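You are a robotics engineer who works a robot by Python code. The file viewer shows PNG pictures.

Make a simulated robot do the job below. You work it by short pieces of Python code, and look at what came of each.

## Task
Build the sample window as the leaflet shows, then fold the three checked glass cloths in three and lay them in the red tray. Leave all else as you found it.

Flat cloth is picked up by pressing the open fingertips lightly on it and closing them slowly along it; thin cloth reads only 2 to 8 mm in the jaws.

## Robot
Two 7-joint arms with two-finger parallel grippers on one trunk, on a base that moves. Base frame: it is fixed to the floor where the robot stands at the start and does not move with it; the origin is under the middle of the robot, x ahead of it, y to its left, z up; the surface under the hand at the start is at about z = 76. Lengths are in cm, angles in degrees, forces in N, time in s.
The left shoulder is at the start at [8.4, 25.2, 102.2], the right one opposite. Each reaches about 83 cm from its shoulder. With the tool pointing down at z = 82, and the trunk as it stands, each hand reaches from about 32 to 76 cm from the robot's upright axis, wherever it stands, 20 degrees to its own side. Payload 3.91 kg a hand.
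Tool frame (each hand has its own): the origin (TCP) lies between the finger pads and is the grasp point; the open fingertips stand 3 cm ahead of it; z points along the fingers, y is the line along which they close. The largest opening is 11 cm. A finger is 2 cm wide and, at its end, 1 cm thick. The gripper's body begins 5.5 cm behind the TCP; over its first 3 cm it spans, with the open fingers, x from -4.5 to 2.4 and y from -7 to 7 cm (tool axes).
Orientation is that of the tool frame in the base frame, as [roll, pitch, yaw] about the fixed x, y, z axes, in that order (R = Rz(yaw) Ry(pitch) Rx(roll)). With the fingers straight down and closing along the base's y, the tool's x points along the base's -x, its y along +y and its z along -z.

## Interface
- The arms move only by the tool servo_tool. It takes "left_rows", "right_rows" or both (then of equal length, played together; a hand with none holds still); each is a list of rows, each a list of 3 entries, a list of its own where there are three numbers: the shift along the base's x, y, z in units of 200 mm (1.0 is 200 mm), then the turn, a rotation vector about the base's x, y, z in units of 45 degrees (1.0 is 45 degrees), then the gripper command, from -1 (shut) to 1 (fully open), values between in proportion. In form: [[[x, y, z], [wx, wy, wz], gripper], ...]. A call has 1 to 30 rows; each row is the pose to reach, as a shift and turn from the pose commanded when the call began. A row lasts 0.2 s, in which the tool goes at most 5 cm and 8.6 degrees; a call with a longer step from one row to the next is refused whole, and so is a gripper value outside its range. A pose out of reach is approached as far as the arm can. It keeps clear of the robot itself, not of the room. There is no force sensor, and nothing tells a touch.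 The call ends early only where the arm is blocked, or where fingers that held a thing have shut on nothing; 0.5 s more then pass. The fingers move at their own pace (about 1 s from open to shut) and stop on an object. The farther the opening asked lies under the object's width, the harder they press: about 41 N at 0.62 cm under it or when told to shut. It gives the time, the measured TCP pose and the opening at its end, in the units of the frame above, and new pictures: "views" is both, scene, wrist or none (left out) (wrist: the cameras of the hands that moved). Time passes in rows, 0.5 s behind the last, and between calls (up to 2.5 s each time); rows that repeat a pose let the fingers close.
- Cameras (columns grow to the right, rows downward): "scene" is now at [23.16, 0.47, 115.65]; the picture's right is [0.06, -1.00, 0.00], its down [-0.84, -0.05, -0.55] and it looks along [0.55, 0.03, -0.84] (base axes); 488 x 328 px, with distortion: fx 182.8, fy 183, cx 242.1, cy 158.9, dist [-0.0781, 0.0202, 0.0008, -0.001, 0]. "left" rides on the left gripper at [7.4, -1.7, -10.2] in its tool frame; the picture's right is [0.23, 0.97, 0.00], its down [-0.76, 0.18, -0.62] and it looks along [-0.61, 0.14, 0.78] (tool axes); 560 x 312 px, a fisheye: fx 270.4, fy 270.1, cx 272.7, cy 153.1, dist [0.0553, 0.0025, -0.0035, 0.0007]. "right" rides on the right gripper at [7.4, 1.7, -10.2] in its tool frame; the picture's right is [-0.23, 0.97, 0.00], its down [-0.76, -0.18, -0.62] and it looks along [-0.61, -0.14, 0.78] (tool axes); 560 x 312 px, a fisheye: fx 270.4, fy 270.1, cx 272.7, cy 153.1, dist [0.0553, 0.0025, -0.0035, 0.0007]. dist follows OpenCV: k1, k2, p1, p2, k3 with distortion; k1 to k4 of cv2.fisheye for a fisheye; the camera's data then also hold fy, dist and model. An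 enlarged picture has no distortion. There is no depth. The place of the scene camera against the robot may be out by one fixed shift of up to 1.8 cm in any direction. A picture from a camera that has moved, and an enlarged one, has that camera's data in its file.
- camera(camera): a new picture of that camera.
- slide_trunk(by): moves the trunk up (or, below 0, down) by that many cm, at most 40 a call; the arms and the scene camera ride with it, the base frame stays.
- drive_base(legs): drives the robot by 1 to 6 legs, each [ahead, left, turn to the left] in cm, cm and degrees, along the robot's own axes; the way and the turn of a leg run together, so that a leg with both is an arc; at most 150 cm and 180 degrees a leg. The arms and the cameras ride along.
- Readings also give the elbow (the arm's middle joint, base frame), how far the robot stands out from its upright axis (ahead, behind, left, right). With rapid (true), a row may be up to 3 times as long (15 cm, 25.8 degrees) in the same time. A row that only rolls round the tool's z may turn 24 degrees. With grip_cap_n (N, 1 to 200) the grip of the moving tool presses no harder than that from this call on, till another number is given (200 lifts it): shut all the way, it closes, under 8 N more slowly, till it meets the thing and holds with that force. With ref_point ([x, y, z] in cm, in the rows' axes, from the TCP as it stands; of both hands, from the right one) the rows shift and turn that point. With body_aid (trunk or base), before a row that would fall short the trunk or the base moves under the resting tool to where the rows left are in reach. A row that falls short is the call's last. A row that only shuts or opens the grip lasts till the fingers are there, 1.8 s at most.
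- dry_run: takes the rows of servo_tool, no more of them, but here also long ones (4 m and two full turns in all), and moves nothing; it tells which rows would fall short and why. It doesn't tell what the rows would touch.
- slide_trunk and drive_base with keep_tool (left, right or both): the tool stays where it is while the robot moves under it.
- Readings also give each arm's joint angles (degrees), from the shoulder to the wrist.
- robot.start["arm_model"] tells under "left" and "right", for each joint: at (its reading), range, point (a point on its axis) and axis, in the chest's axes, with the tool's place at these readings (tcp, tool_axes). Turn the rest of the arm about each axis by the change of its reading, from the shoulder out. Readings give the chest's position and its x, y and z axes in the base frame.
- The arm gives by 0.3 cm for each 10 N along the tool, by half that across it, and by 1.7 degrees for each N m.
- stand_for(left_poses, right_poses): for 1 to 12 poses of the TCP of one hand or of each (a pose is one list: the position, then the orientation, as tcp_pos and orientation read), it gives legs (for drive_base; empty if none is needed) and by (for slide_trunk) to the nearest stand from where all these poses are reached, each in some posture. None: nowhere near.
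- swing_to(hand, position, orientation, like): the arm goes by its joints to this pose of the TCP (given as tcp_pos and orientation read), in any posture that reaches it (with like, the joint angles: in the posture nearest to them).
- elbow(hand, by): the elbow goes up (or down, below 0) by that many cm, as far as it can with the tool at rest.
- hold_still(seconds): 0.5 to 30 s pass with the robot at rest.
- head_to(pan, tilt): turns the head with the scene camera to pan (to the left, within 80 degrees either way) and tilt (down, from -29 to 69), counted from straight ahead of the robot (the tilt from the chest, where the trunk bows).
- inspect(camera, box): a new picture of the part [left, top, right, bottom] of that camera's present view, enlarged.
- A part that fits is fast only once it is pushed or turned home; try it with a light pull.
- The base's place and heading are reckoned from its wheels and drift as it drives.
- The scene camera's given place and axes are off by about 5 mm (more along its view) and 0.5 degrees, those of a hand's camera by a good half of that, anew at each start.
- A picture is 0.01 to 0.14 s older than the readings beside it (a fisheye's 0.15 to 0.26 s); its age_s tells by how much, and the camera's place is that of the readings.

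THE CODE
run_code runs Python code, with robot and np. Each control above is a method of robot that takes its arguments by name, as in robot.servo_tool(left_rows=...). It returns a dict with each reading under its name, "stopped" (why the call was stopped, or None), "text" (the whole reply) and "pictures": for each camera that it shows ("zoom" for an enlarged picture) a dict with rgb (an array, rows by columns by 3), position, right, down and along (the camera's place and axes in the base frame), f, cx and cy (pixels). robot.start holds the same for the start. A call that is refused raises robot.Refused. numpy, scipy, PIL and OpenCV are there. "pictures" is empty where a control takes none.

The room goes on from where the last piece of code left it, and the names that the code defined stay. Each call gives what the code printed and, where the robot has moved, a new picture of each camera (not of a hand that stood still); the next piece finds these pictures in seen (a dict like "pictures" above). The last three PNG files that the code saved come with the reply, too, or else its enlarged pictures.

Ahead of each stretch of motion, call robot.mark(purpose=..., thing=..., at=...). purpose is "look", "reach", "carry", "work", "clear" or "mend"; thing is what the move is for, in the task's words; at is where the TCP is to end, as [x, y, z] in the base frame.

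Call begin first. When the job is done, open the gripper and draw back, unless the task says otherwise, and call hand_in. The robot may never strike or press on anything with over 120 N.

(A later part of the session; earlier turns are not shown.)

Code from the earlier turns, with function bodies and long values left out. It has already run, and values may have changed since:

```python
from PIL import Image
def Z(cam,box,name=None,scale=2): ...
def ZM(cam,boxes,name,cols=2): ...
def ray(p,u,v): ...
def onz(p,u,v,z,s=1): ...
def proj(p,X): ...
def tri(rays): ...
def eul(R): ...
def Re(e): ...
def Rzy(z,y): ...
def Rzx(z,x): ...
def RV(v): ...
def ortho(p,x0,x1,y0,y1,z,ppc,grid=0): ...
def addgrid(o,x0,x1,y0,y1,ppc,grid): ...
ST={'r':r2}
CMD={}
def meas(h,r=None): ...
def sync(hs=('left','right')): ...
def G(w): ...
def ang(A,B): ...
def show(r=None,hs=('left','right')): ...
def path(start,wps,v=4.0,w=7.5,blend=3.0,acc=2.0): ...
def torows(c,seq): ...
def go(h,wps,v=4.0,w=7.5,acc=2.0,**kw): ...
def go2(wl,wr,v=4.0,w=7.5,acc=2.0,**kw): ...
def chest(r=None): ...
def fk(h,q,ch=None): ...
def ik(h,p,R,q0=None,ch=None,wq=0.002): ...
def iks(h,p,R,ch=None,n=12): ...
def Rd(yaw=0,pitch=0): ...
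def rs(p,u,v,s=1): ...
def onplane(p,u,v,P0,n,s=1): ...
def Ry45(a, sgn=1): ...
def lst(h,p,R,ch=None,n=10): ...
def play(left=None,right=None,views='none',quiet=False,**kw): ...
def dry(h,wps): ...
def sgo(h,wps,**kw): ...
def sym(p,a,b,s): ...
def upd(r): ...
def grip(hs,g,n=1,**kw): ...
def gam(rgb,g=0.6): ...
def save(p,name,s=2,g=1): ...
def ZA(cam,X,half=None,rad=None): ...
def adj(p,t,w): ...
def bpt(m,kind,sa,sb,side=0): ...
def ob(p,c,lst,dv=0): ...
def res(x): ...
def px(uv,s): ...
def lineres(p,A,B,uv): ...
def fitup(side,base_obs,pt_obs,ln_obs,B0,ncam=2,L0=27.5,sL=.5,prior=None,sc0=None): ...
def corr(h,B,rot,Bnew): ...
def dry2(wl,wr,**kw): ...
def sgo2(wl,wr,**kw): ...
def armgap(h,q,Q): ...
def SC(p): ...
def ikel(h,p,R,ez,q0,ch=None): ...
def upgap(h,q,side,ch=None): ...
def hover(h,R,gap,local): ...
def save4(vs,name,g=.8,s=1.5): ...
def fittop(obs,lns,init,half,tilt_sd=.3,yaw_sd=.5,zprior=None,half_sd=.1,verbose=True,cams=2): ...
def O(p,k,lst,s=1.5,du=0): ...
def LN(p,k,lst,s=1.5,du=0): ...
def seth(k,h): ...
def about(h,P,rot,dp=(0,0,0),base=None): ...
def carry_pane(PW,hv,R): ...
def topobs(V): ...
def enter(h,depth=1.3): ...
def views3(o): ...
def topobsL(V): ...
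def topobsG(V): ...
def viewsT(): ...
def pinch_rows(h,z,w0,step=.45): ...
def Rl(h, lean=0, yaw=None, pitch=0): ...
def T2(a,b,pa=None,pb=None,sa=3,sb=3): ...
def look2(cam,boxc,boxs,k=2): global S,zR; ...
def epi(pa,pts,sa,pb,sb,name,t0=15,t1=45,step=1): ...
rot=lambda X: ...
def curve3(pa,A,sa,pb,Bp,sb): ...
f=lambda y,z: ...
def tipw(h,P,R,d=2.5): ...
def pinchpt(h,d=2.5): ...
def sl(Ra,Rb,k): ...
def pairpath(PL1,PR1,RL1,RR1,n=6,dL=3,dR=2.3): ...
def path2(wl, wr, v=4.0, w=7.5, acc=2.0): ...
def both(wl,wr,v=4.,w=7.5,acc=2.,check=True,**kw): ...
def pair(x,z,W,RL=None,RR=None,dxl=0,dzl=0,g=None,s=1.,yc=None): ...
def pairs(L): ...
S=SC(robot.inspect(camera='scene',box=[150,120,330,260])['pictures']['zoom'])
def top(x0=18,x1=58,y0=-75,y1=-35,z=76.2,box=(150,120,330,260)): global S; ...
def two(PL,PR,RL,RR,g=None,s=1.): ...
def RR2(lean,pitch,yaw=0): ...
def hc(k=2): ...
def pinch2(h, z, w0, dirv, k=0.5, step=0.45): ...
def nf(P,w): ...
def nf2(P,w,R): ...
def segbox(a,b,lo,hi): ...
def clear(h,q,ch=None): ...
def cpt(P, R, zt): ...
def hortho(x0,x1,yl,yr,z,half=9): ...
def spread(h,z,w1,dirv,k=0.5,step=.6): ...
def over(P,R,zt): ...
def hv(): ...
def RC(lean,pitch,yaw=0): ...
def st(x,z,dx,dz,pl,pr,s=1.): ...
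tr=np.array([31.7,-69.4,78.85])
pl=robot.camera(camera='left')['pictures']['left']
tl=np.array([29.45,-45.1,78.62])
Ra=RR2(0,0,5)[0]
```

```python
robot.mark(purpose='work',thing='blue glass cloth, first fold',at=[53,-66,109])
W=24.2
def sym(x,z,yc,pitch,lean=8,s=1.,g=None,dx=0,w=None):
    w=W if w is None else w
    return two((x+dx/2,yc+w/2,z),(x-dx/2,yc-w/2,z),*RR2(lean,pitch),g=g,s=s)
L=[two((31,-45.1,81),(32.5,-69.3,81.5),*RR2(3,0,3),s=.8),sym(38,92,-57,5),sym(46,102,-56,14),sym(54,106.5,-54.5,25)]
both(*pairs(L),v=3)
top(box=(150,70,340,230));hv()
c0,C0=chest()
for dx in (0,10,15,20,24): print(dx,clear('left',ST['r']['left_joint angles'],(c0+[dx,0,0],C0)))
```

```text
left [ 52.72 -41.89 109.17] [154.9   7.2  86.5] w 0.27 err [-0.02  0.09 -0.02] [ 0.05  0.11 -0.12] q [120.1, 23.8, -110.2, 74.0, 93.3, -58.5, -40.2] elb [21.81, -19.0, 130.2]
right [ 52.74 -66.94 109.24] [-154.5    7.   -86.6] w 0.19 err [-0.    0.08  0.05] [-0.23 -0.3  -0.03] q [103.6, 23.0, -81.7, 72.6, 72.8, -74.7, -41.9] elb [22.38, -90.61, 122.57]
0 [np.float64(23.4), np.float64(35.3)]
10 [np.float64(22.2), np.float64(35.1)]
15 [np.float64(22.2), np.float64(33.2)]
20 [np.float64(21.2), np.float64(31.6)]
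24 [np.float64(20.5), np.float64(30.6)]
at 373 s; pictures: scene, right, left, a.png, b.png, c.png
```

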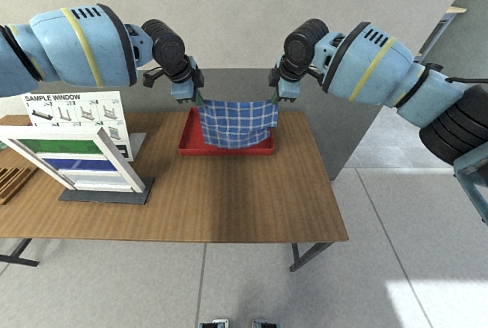

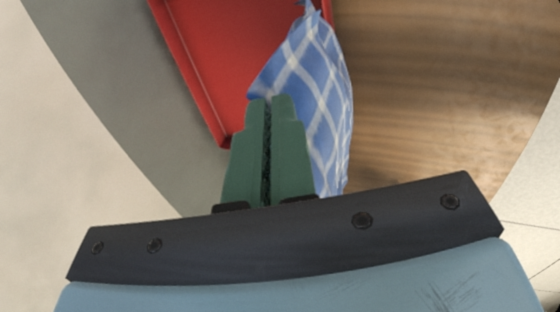

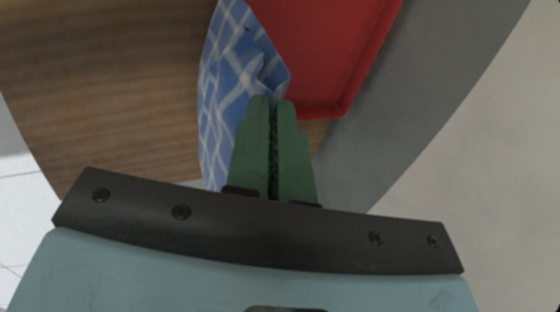

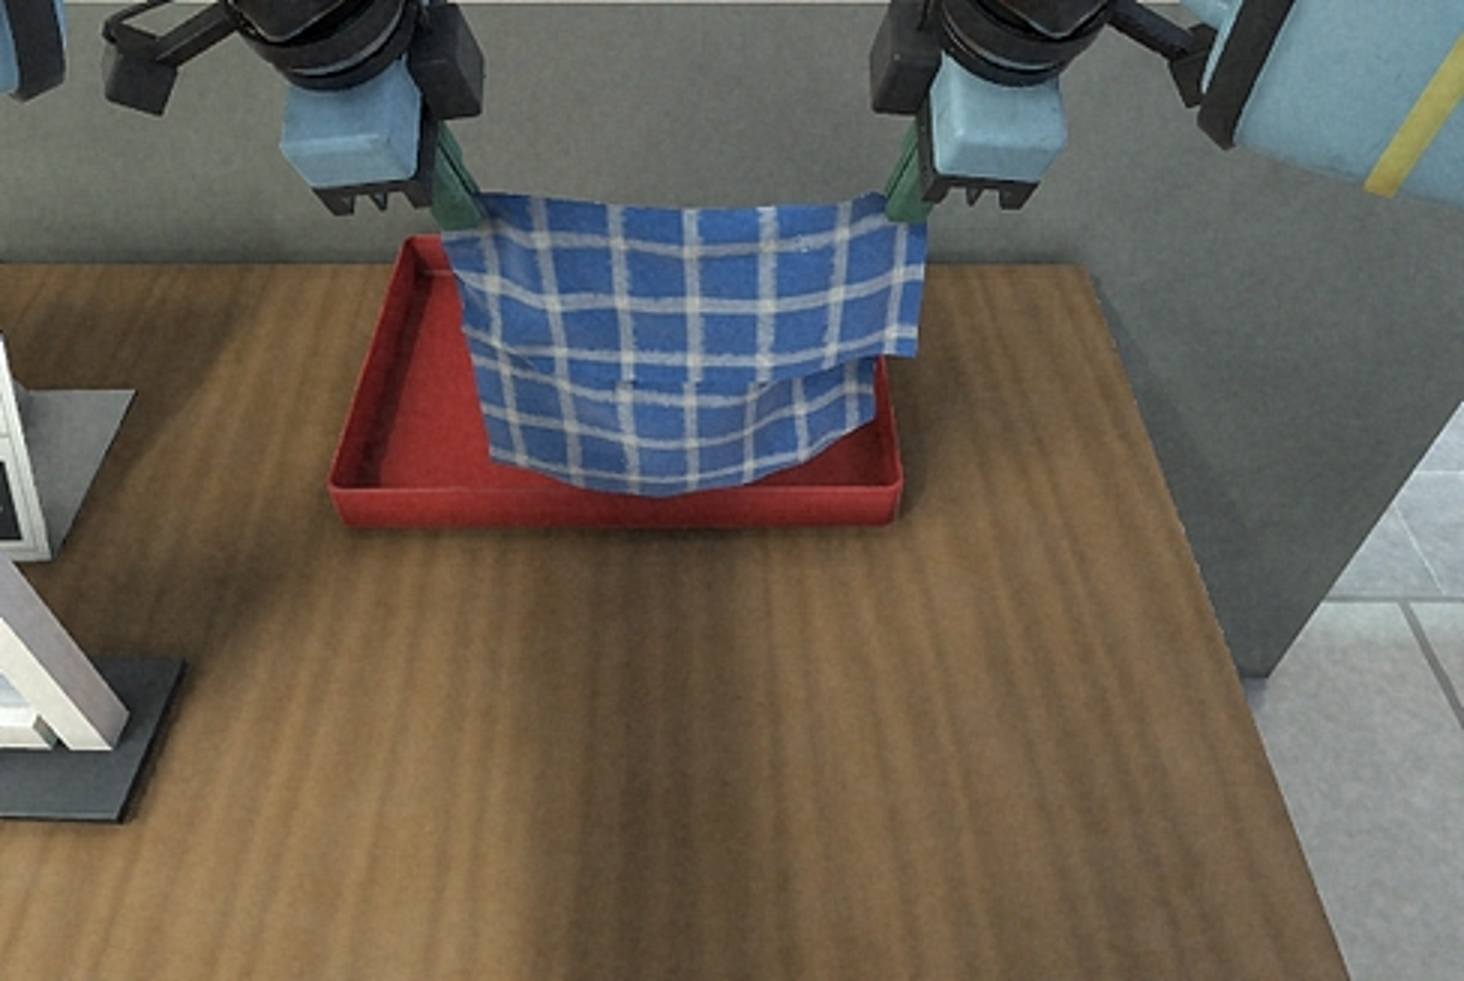

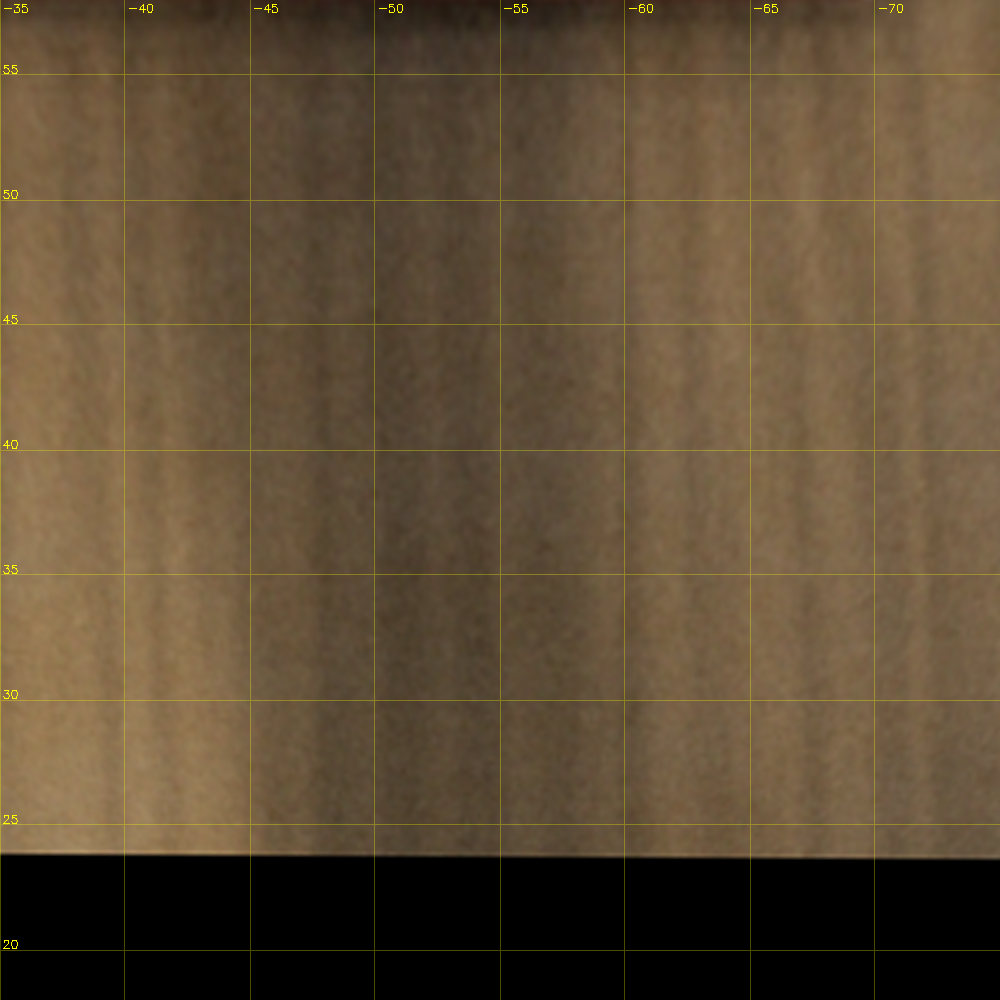

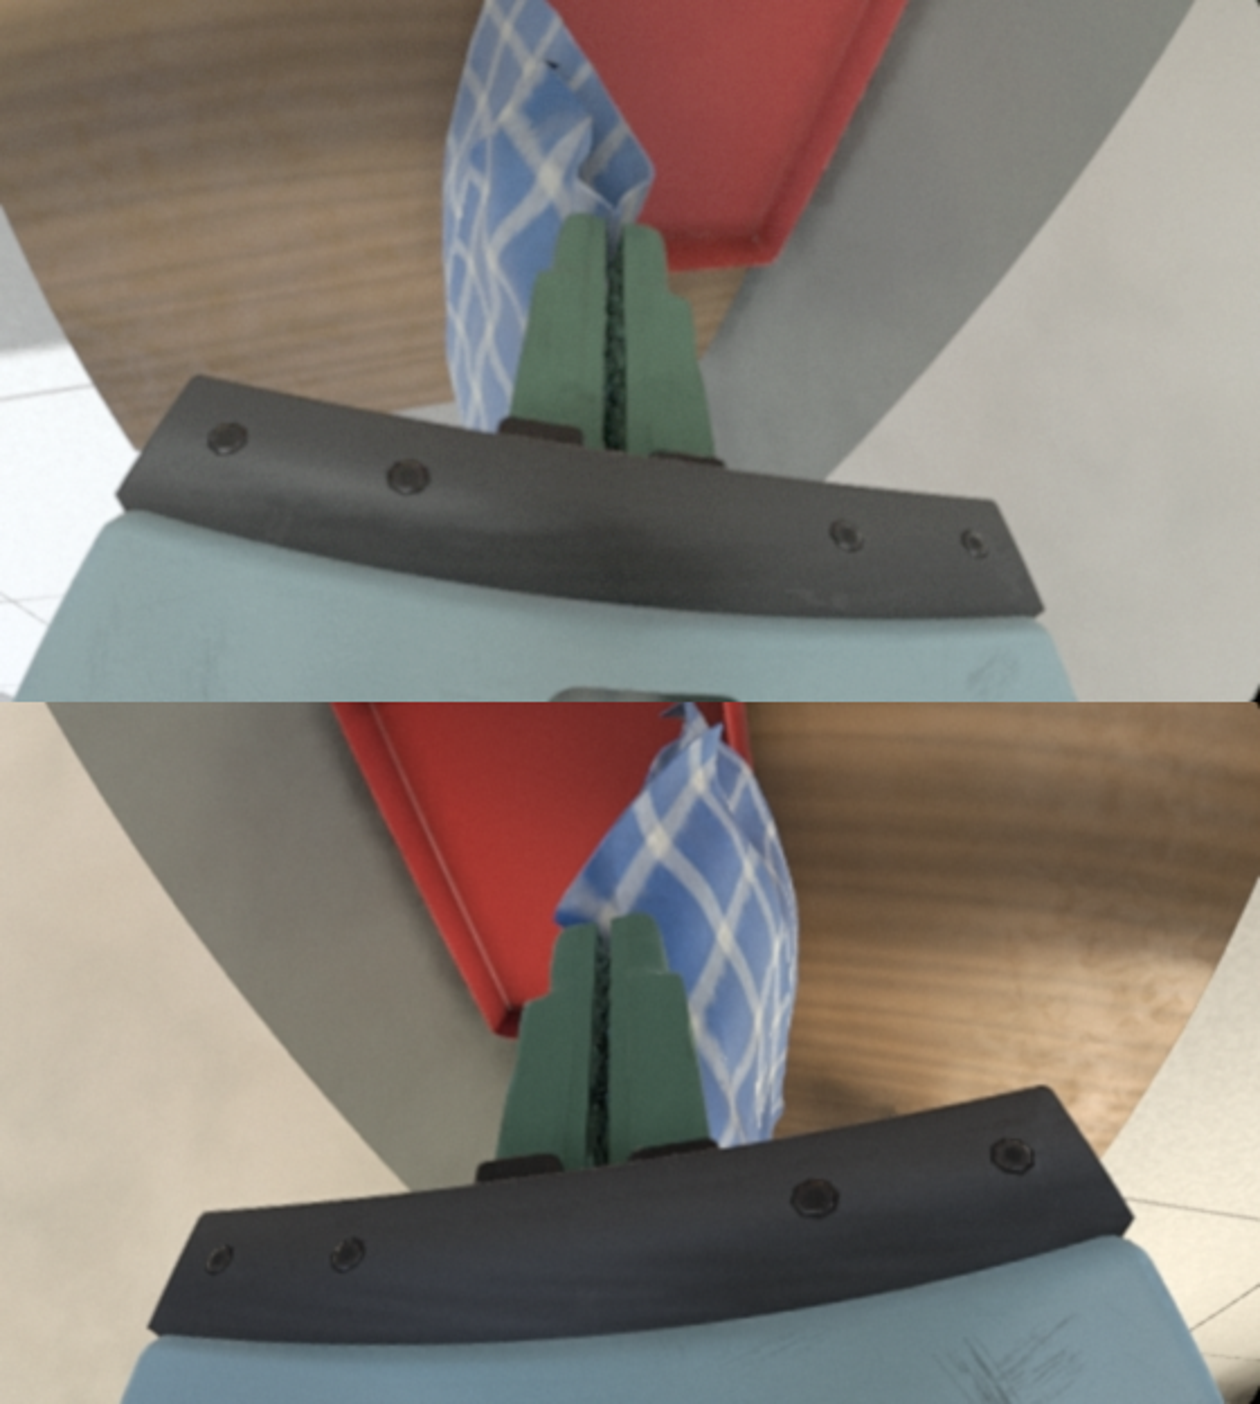

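```python
robot.mark(purpose='carry',thing='blue glass cloth, to the back of the red tray',at=[78,-64,99])
both(*pairs([sym(54.5,100.5,-53,28),sym(57,96.5,-52.5,32)]),v=2.5)
c0,C0=chest()
print([clear('left',ST['r']['left_joint angles'],(c0+[dx,0,0],C0)) for dx in (0,10,15,20,24)])
```

```text
left [ 55.37 -39.88  98.98] [147.7   6.7  85.5] w 0.27 err [-0.06  0.1  -0.04] [ 0.07 -0.05 -0.24] q [110.6, 23.8, -115.2, 71.3, 79.9, -43.2, -35.0] elb [22.6, -18.9, 124.71]
right [ 55.45 -64.97  99.11] [-147.5    6.8  -85.6] w 0.19 err [0.02 0.05 0.09] [ 0.04 -0.24  0.11] q [94.0, 19.0, -85.0, 67.1, 60.1, -60.1, -39.0] elb [22.61, -88.3, 117.01]
[[np.float64(15.8), np.float64(32.1)], [np.float64(15.2), np.float64(28.9)], [np.float64(15.4), np.float64(27.2)], [np.float64(16.3), np.float64(25.9)], [np.float64(16.9), np.float64(25.1)]]
at 375 s; pictures: scene, right, left
```

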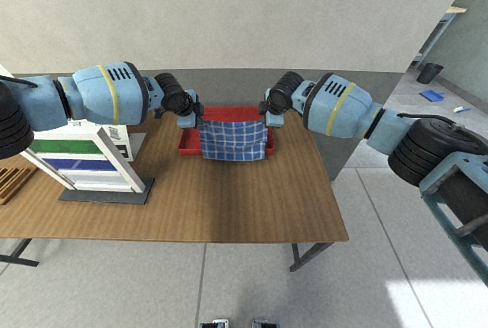

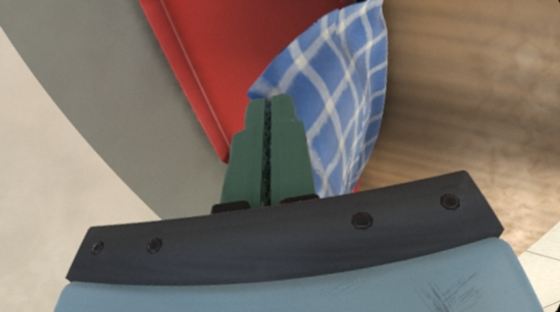

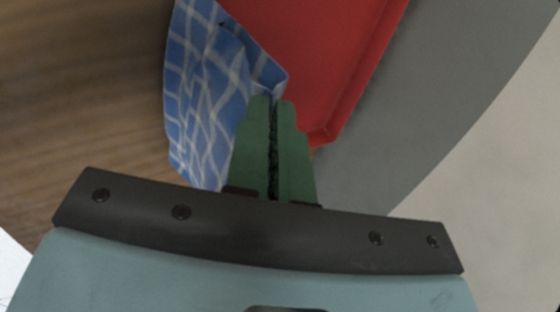

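```python
cm={h:list(CMD[h]) for h in CMD};b0=np.array(ST['r']['robot x, y, heading'])
r=upd(robot.drive_base(legs=[[23,0,0]]));print(r['robot x, y, heading']);show()
def tray(box=None,z=76.5):
    global S
    S=SC(ZA('scene',[76,-50,80],half=52));save(S,'a.png',3)
    Image.fromarray(ortho(S,55,95,-74,-26,z,22,5)).save('b.png')
tray();hv()
```

```text
[11.02, -55.02, -0.7]
left [ 78.33 -40.03  99.01] [147.7   6.7  85.5] w 0.27 err [0. 0. 0.] [0. 0. 0.] q [110.6, 23.8, -115.2, 71.4, 79.9, -43.2, -35.0] elb [45.62, -19.0, 124.68]
right [ 78.38 -65.1   99.06] [-147.5    6.8  -85.7] w 0.19 err [0. 0. 0.] [0. 0. 0.] q [94.0, 19.0, -85.0, 67.1, 60.1, -60.1, -39.0] elb [45.5, -88.4, 116.9]
at 379 s; pictures: scene, right, left, a.png, b.png, c.png
```

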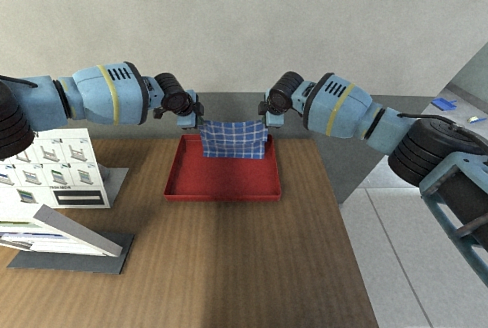

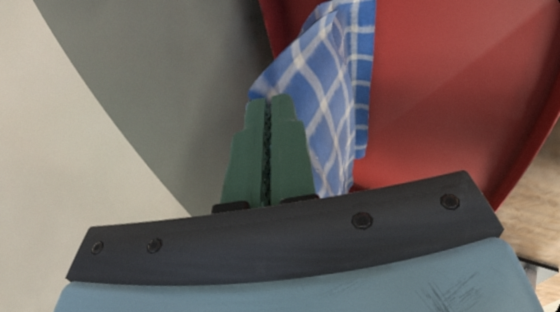

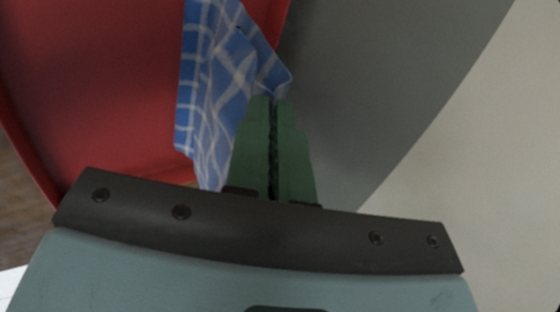

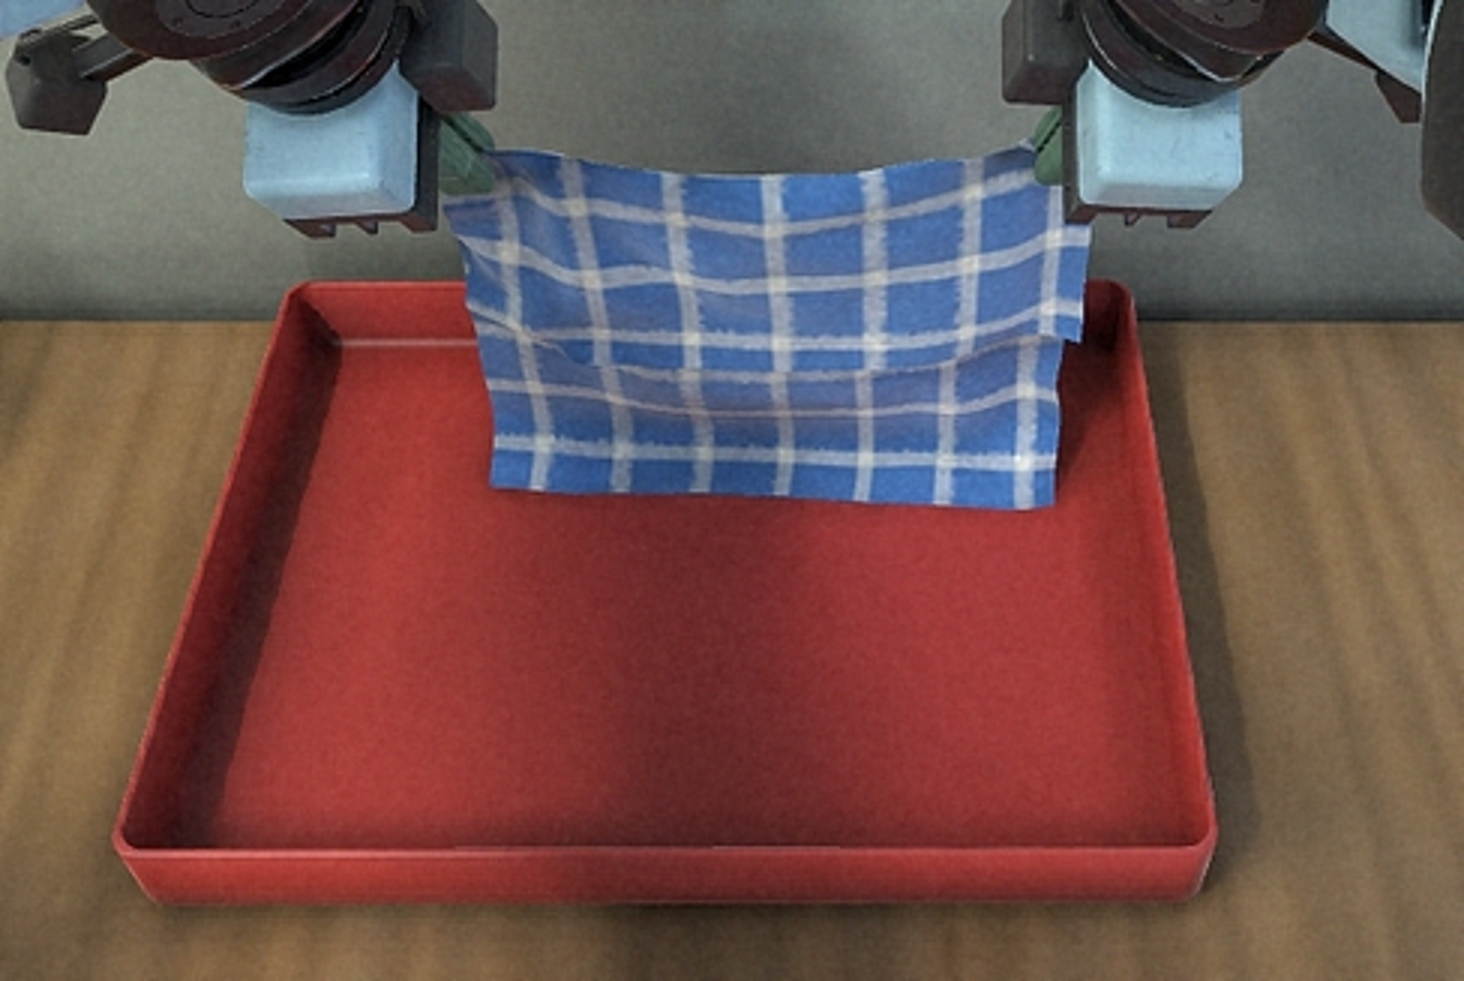

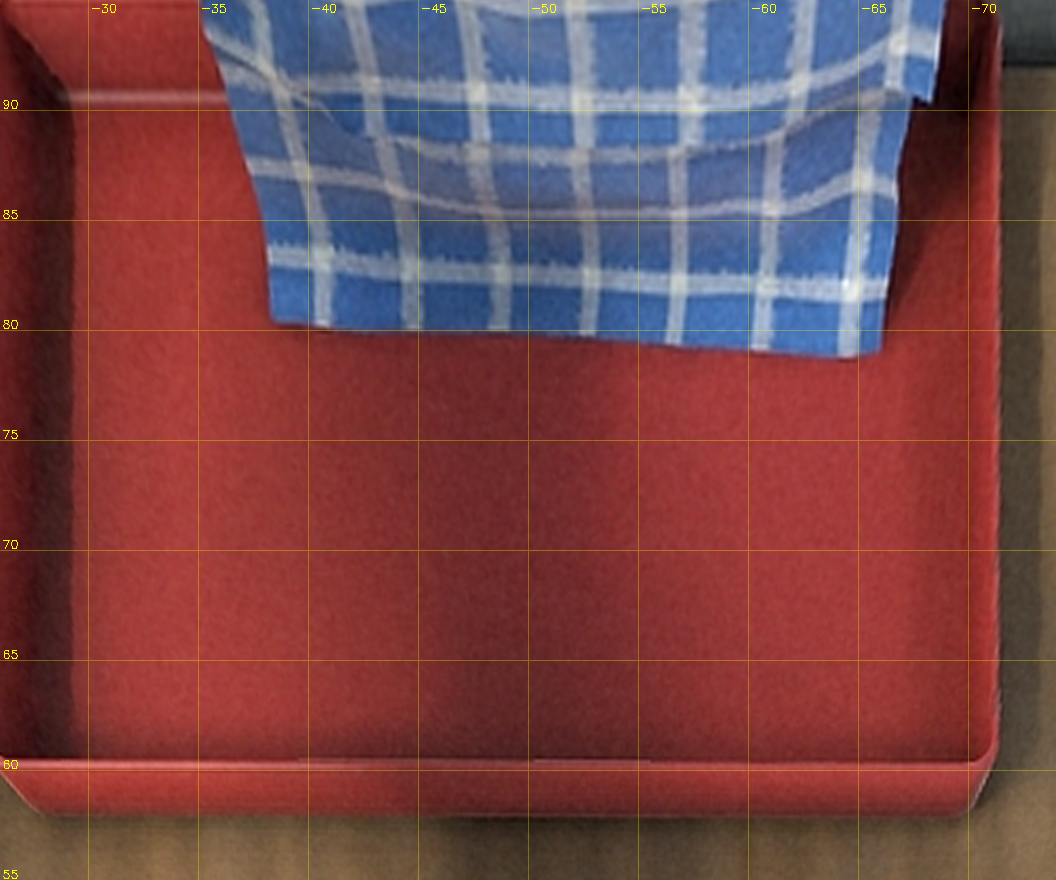

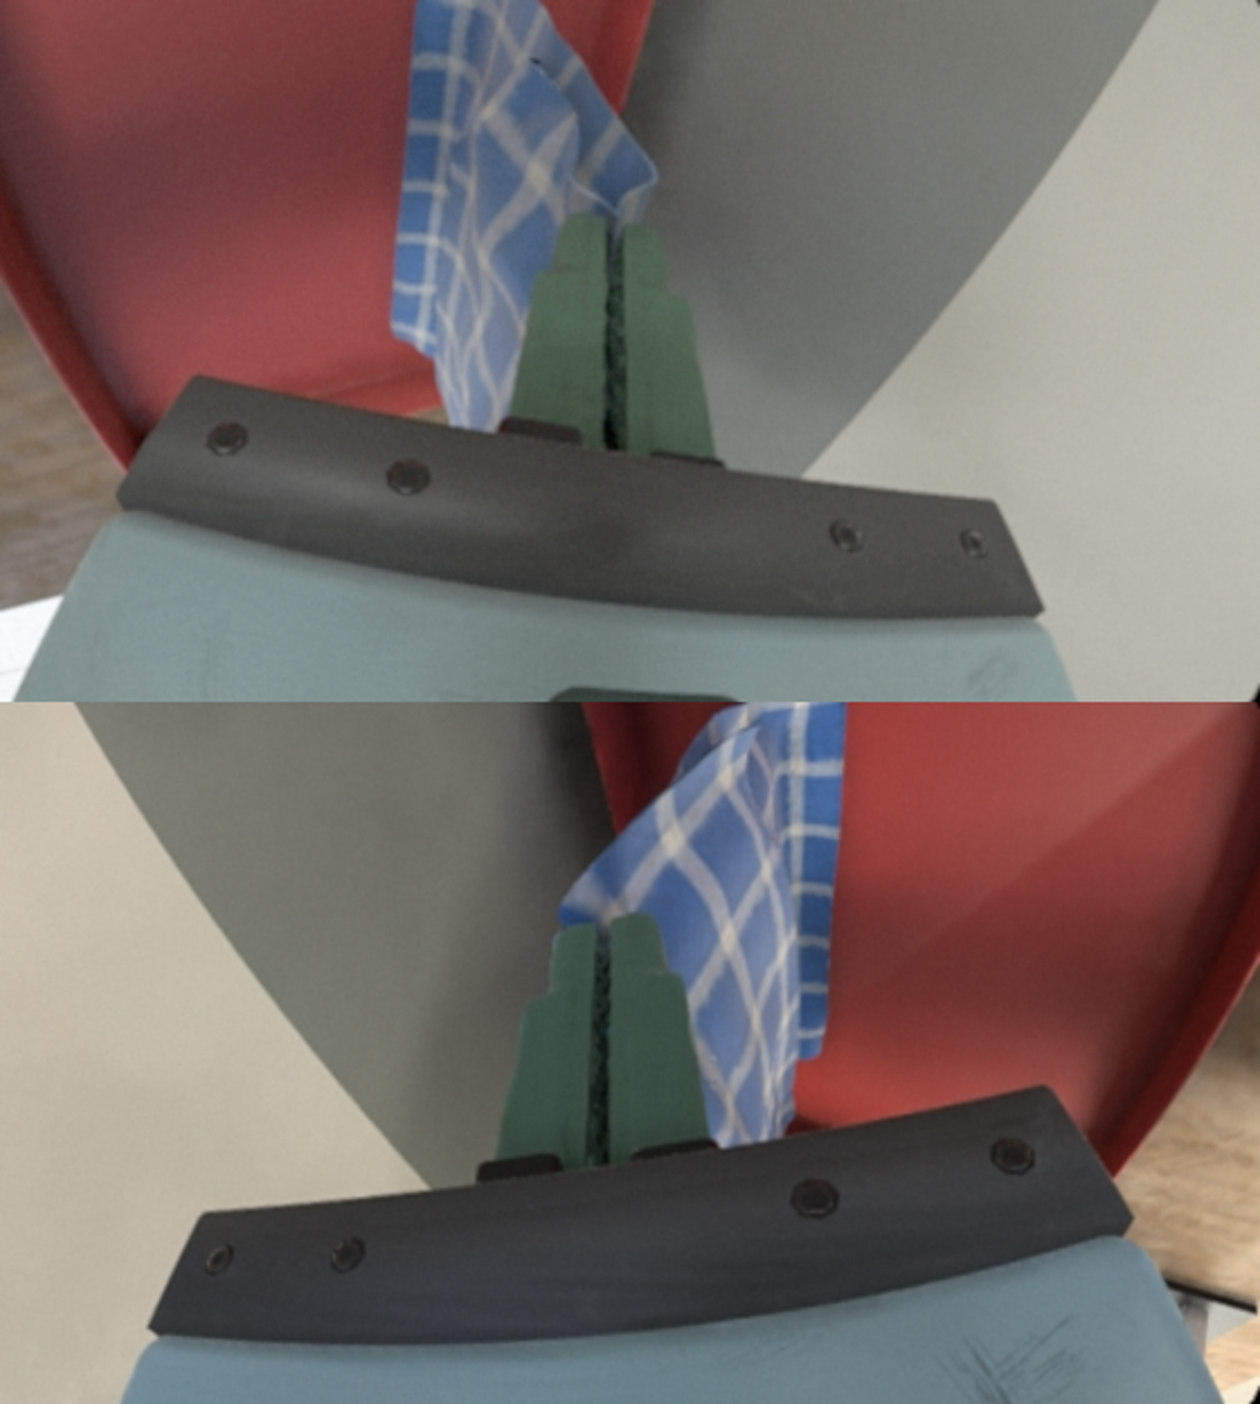

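```python
pl=robot.camera(camera='left')['pictures']['left'];pr_=robot.camera(camera='right')['pictures']['right']
print('hem R',tri([rs(pl,393,328,2.25),rs(S,1053,505,3)]))
print('hem L',tri([rs(pr_,820,1056-702,2.25),rs(S,490,488,3)]))
print('k0 s7',tri([rs(pl,430,325,2.25),rs(S,1025,463,3)]))
print('flap R',tri([rs(pr_,755,727-702,2.25),rs(S,1082,342,3)]))
print('flap L',tri([rs(pl,533,62,2.25),rs(S,467,305,3)]))
print('tips',np.round(proj(S,[pinchpt('left',3.2),pinchpt('right',3.2)])*3),pinchpt('left',3),pinchpt('right',3))
print('far rim',onz(S,1110,283,80,3),onz(S,305,283,80,3),'floor',onz(S,400,343,76.6,3),'table edge',onz(S,1300,321,76,3))
```

```text
hem R (array([ 80.2 , -66.01,  74.24]), [0.62, 0.62])
hem L (array([ 80.55, -38.3 ,  76.19]), [0.0, 0.0])
k0 s7 (array([ 82.44, -64.86,  75.45]), [0.21, 0.21])
flap R (array([ 79.89, -66.58,  86.46]), [0.17, 0.17])
flap L (array([ 81.39, -39.12,  87.74]), [0.07, 0.07])
tips [[ 458.  168.]
 [1061.  163.]] [ 79.9  -40.45  96.49] [ 79.96 -64.68  96.55]
far rim [ 91.1  -69.61  80.  ] [ 91.4 -27.9  80. ] floor [ 90.43 -32.28  76.6 ] table edge [ 92.41 -80.49  76.  ]
at 379 s; pictures: none, as the robot has not moved
```

```python
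robot.mark(purpose='carry',thing='blue glass cloth, to the back of the red tray',at=[79,-65,97])
yc=-52.4
both(*pairs([sym(78.5,99.7,yc,30,s=.7),sym(75.5,99.7,yc,30,s=.7,dx=-.5),sym(77,97.5,yc,32,s=.6,dx=-.6),sym(80.5,94.5,yc,36,s=.7,dx=-.6)]),v=2.5)
tray()
```

```text
left [ 78.49 -39.84  96.84] [143.9   6.3  85.2] w 0.27 err [ 0.04  0.04 -0.06] [ 0.18  0.15 -0.1 ] q [108.6, 24.3, -116.7, 73.0, 70.7, -39.3, -27.6] elb [45.5, -18.72, 123.5]
right [ 79.09 -64.83  96.88] [-144.     6.4  -85.2] w 0.19 err [ 0.04  0.09 -0.02] [-0.09  0.26  0.11] q [91.2, 18.3, -85.1, 66.2, 54.2, -56.1, -37.0] elb [45.31, -87.99, 115.29]
at 382 s; pictures: scene, right, left, a.png, b.png
```

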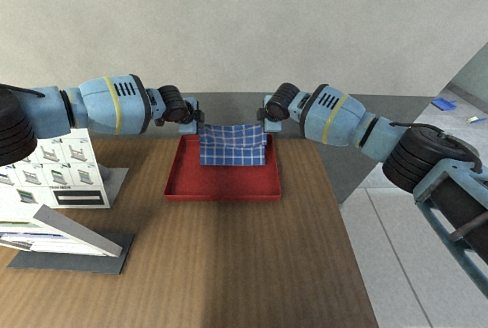

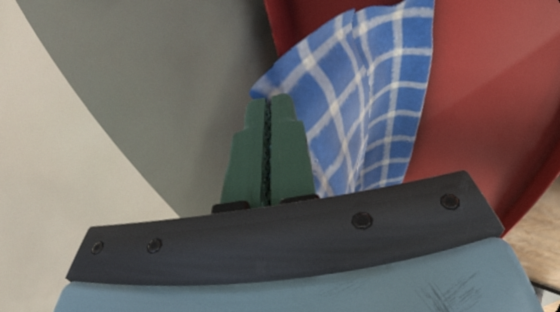

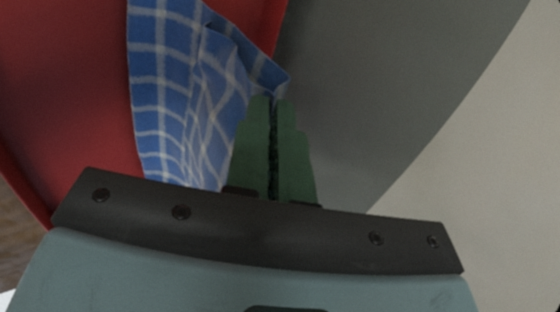

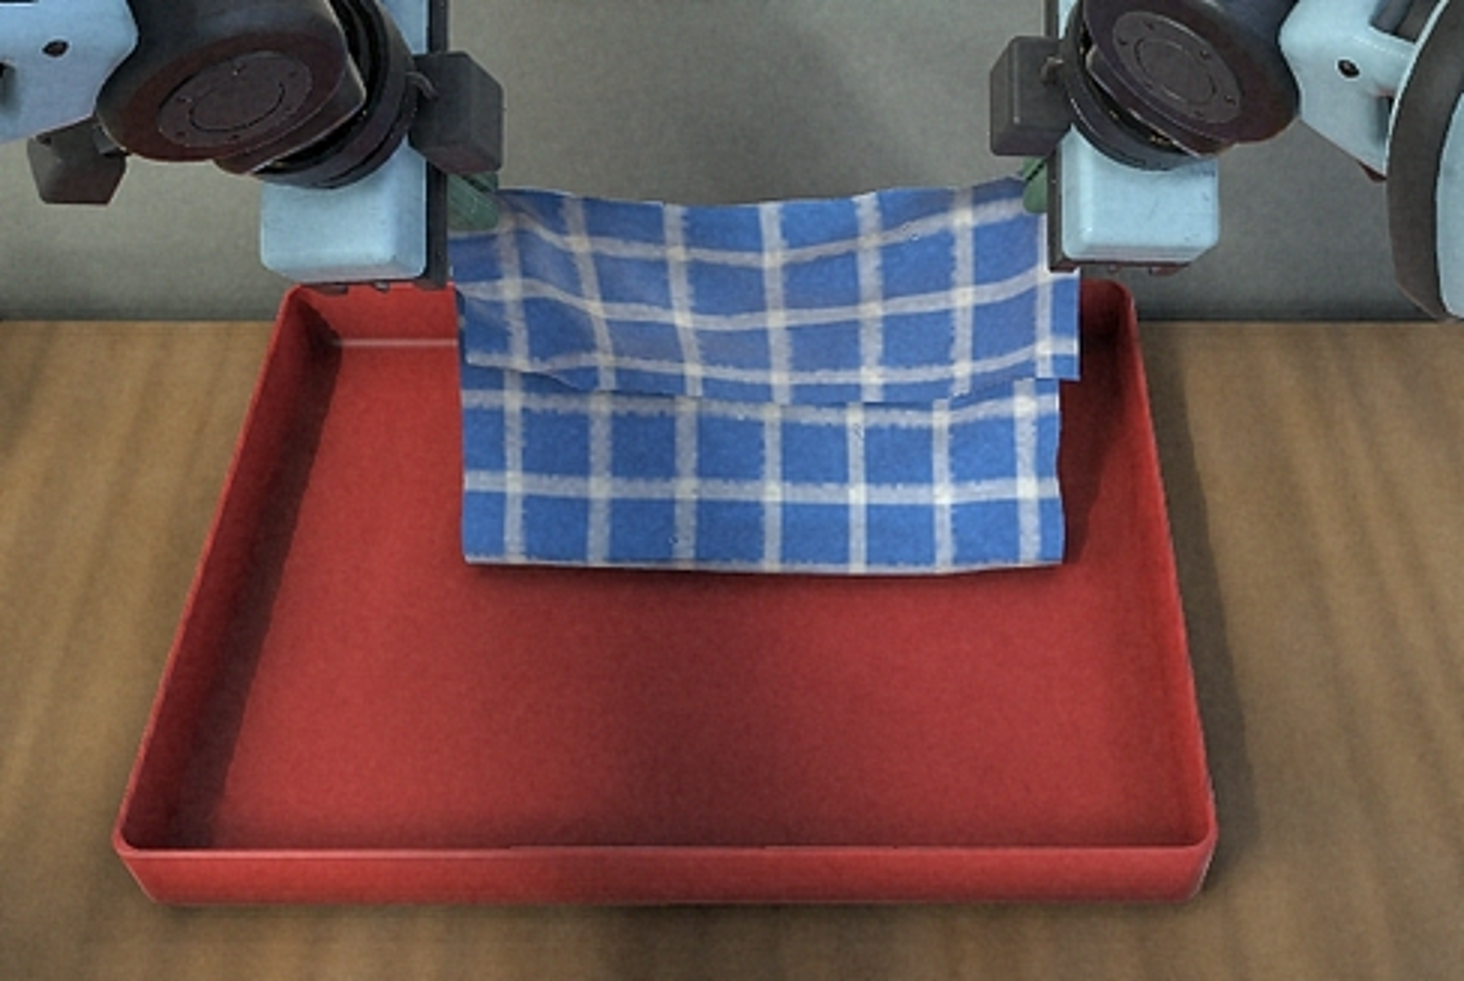

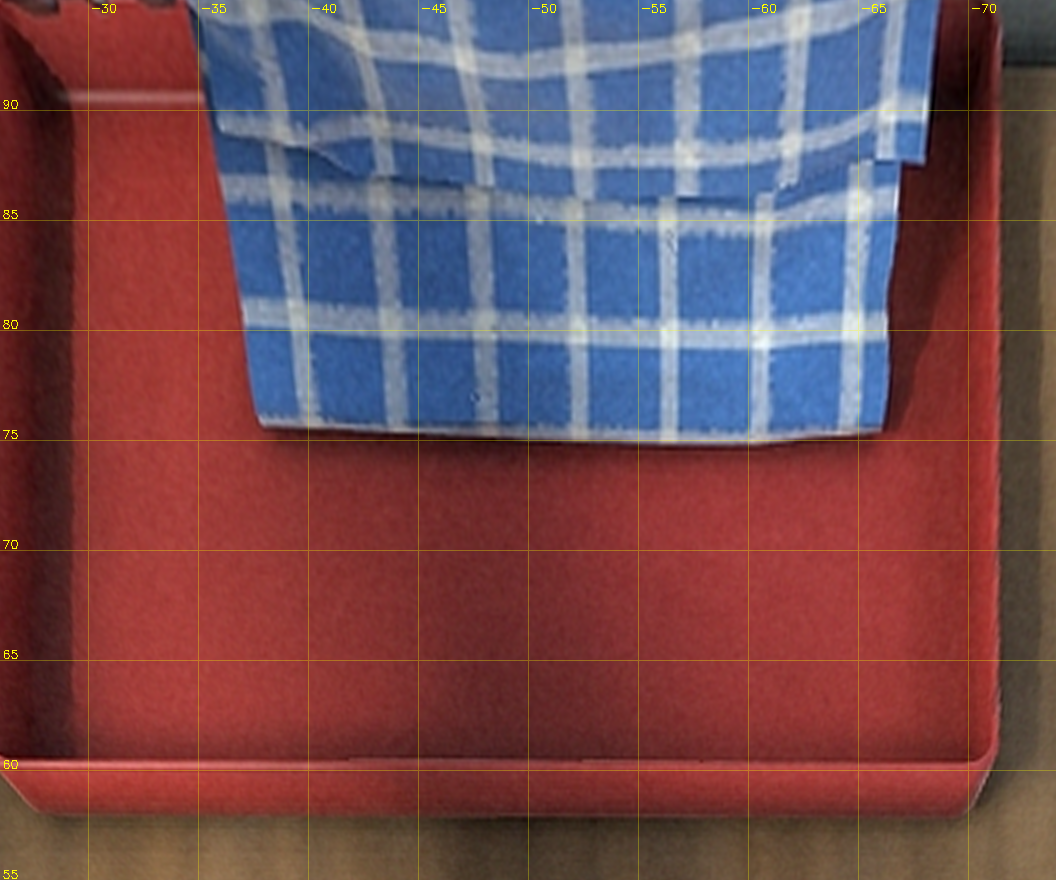

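```python
show()
tray()
```

```text
left [ 78.49 -39.84  96.84] [143.9   6.3  85.2] w 0.27 err [ 0.04  0.04 -0.06] [ 0.18  0.15 -0.1 ] q [108.6, 24.3, -116.7, 73.0, 70.7, -39.3, -27.6] elb [45.5, -18.72, 123.5]
right [ 79.09 -64.83  96.88] [-144.     6.4  -85.2] w 0.19 err [ 0.04  0.09 -0.02] [-0.09  0.26  0.11] q [91.2, 18.3, -85.1, 66.2, 54.2, -56.1, -37.0] elb [45.31, -87.99, 115.29]
at 382 s; pictures: a.png, b.png
```

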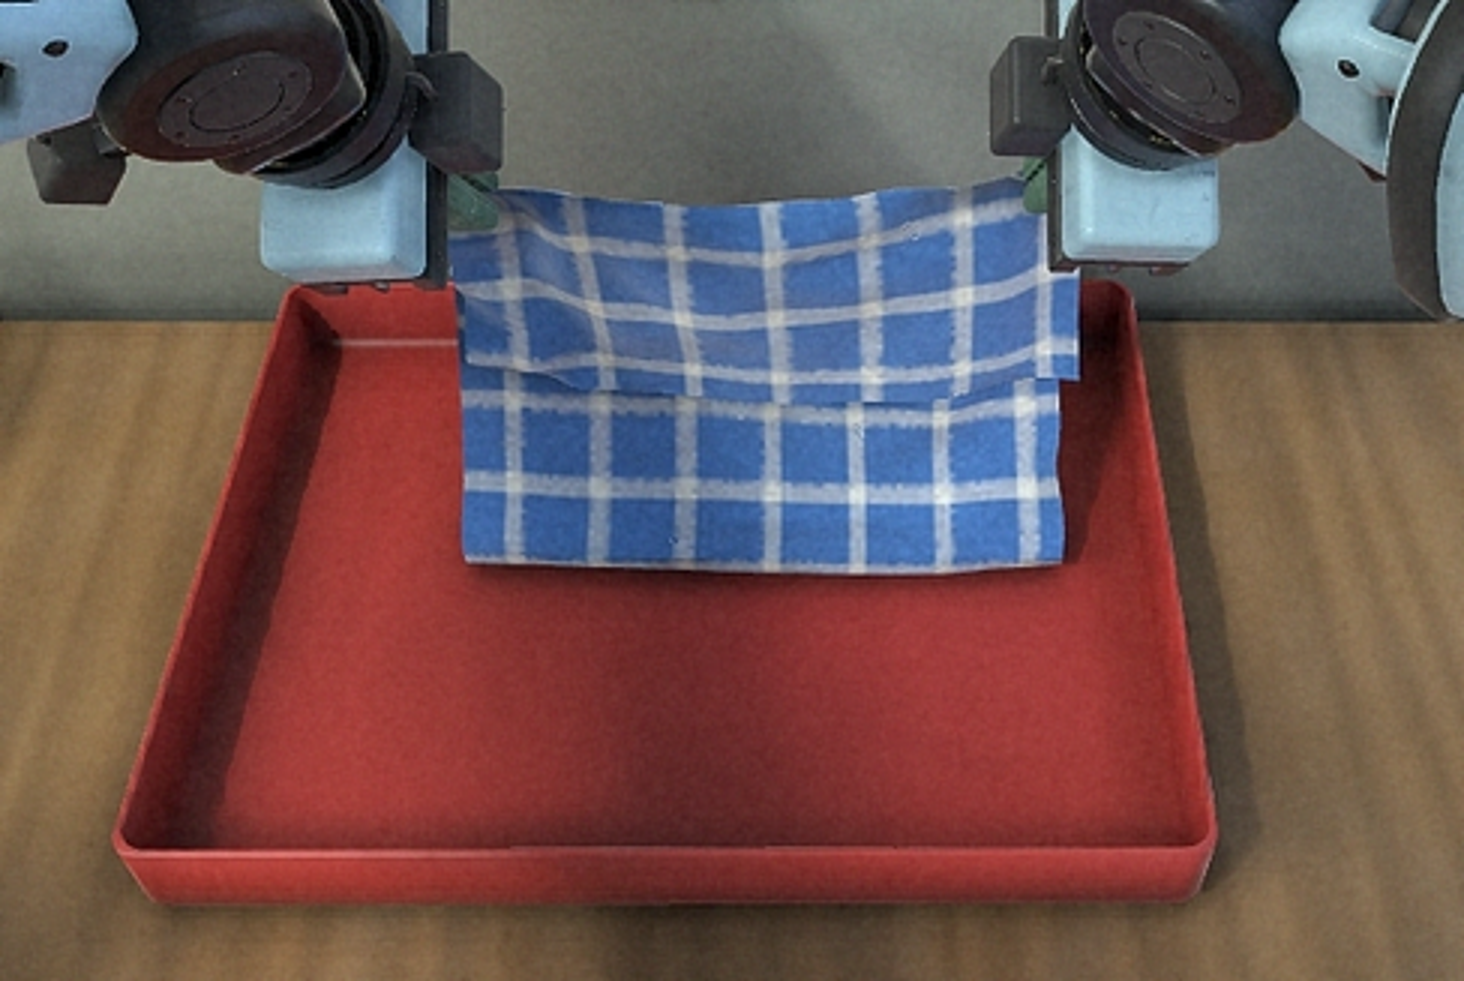

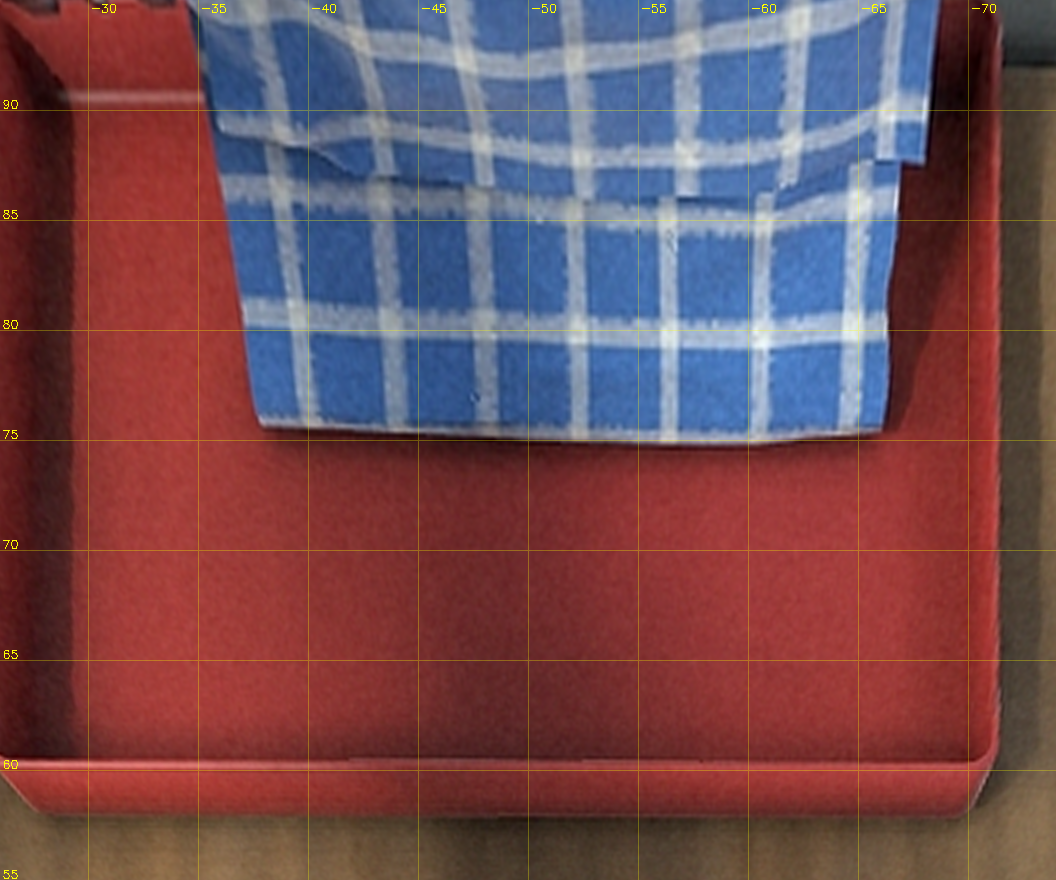

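```python
a=robot.camera(camera='left')['pictures']['left'];b=robot.camera(camera='right')['pictures']['right']
im=np.vstack([gam(a['rgb'],.7),b['rgb']]);Image.fromarray(im).resize((im.shape[1]*2,im.shape[0]*2),Image.BICUBIC).save('c.png')
for nm,p in (('left',a),('right',b)):
    print(nm,p['position'],[np.round(proj(p,q)) for q in ([76,-38,76.5],[76,-66,76.5],[76,-52,76.5])])
```

```text
left [ 71.79 -31.09 103.27] [array([[132., -12.]]), array([[152., 177.]]), array([[140., 107.]])]
right [ 72.4  -73.57 103.31] [array([[397., 180.]]), array([[420.,  -6.]]), array([[409., 111.]])]
at 382 s; pictures: c.png
```

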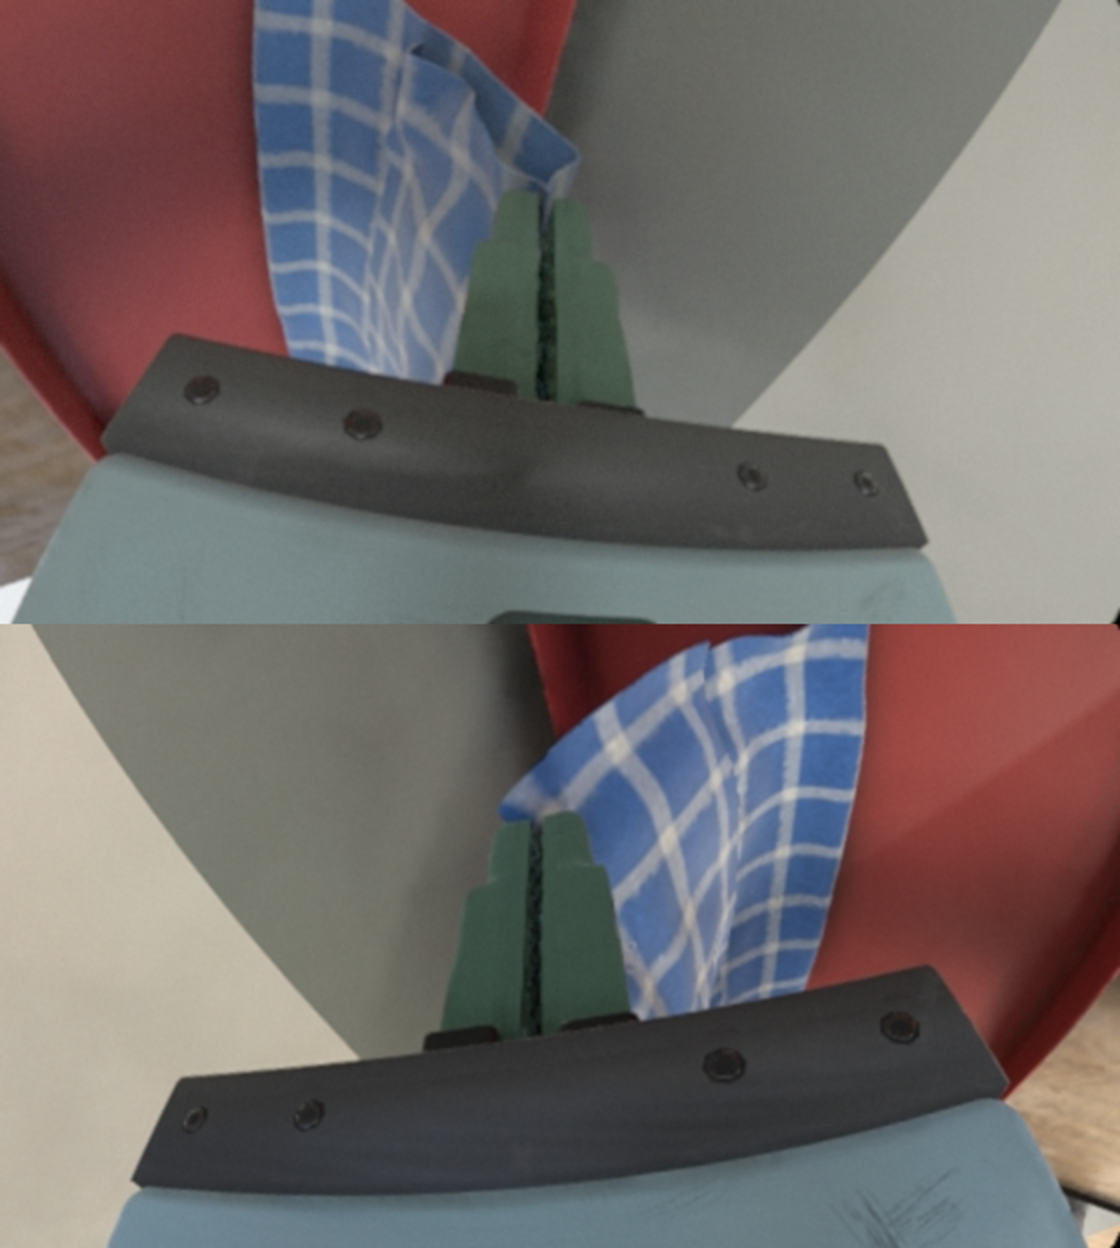

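```python
yc=-52.4
robot.mark(purpose='mend',thing='blue glass cloth: roll the tucked hem out in the red tray',at=[80,-52.4,100])
r=both(*pairs([sym(77.2,99.3,yc,36,dx=-.6),sym(76,100.2,yc,36,dx=-.6,s=.7),sym(77.5,99,yc,36,dx=-.6,s=.7),sym(81.5,98,yc,37,dx=-.6,s=.7)]),v=2.2)
show();tray()
a=robot.camera(camera='left')['pictures']['left'];b=robot.camera(camera='right')['pictures']['right']
im=np.vstack([gam(a['rgb'],.7),b['rgb']]);Image.fromarray(im).resize((im.shape[1]*2,im.shape[0]*2),Image.BICUBIC).save('c.png')
```

```text
left [ 79.46 -39.87 100.34] [142.8   6.2  85.1] w 0.27 err [ 0.05  0.01 -0.03] [ 0.19  0.05 -0.07] q [110.9, 24.4, -114.9, 72.4, 73.3, -41.2, -30.7] elb [45.41, -18.71, 124.88]
right [ 80.04 -64.9  100.39] [-142.9    6.3  -85.1] w 0.19 err [0.03 0.02 0.02] [-0.1   0.16  0.08] q [94.2, 18.2, -84.6, 65.8, 56.2, -57.5, -38.4] elb [45.7, -87.9, 117.2]
left [ 79.46 -39.87 100.34] [142.8   6.2  85.1] w 0.27 err [ 0.05  0.01 -0.03] [ 0.19  0.05 -0.07] q [110.9, 24.4, -114.9, 72.4, 73.3, -41.2, -30.7] elb [45.41, -18.71, 124.88]
right [ 80.04 -64.9  100.39] [-142.9    6.3  -85.1] w 0.19 err [0.03 0.02 0.02] [-0.1   0.16  0.08] q [94.2, 18.2, -84.6, 65.8, 56.2, -57.5, -38.4] elb [45.7, -87.9, 117.2]
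at 385 s; pictures: scene, right, left, a.png, b.png, c.png
```

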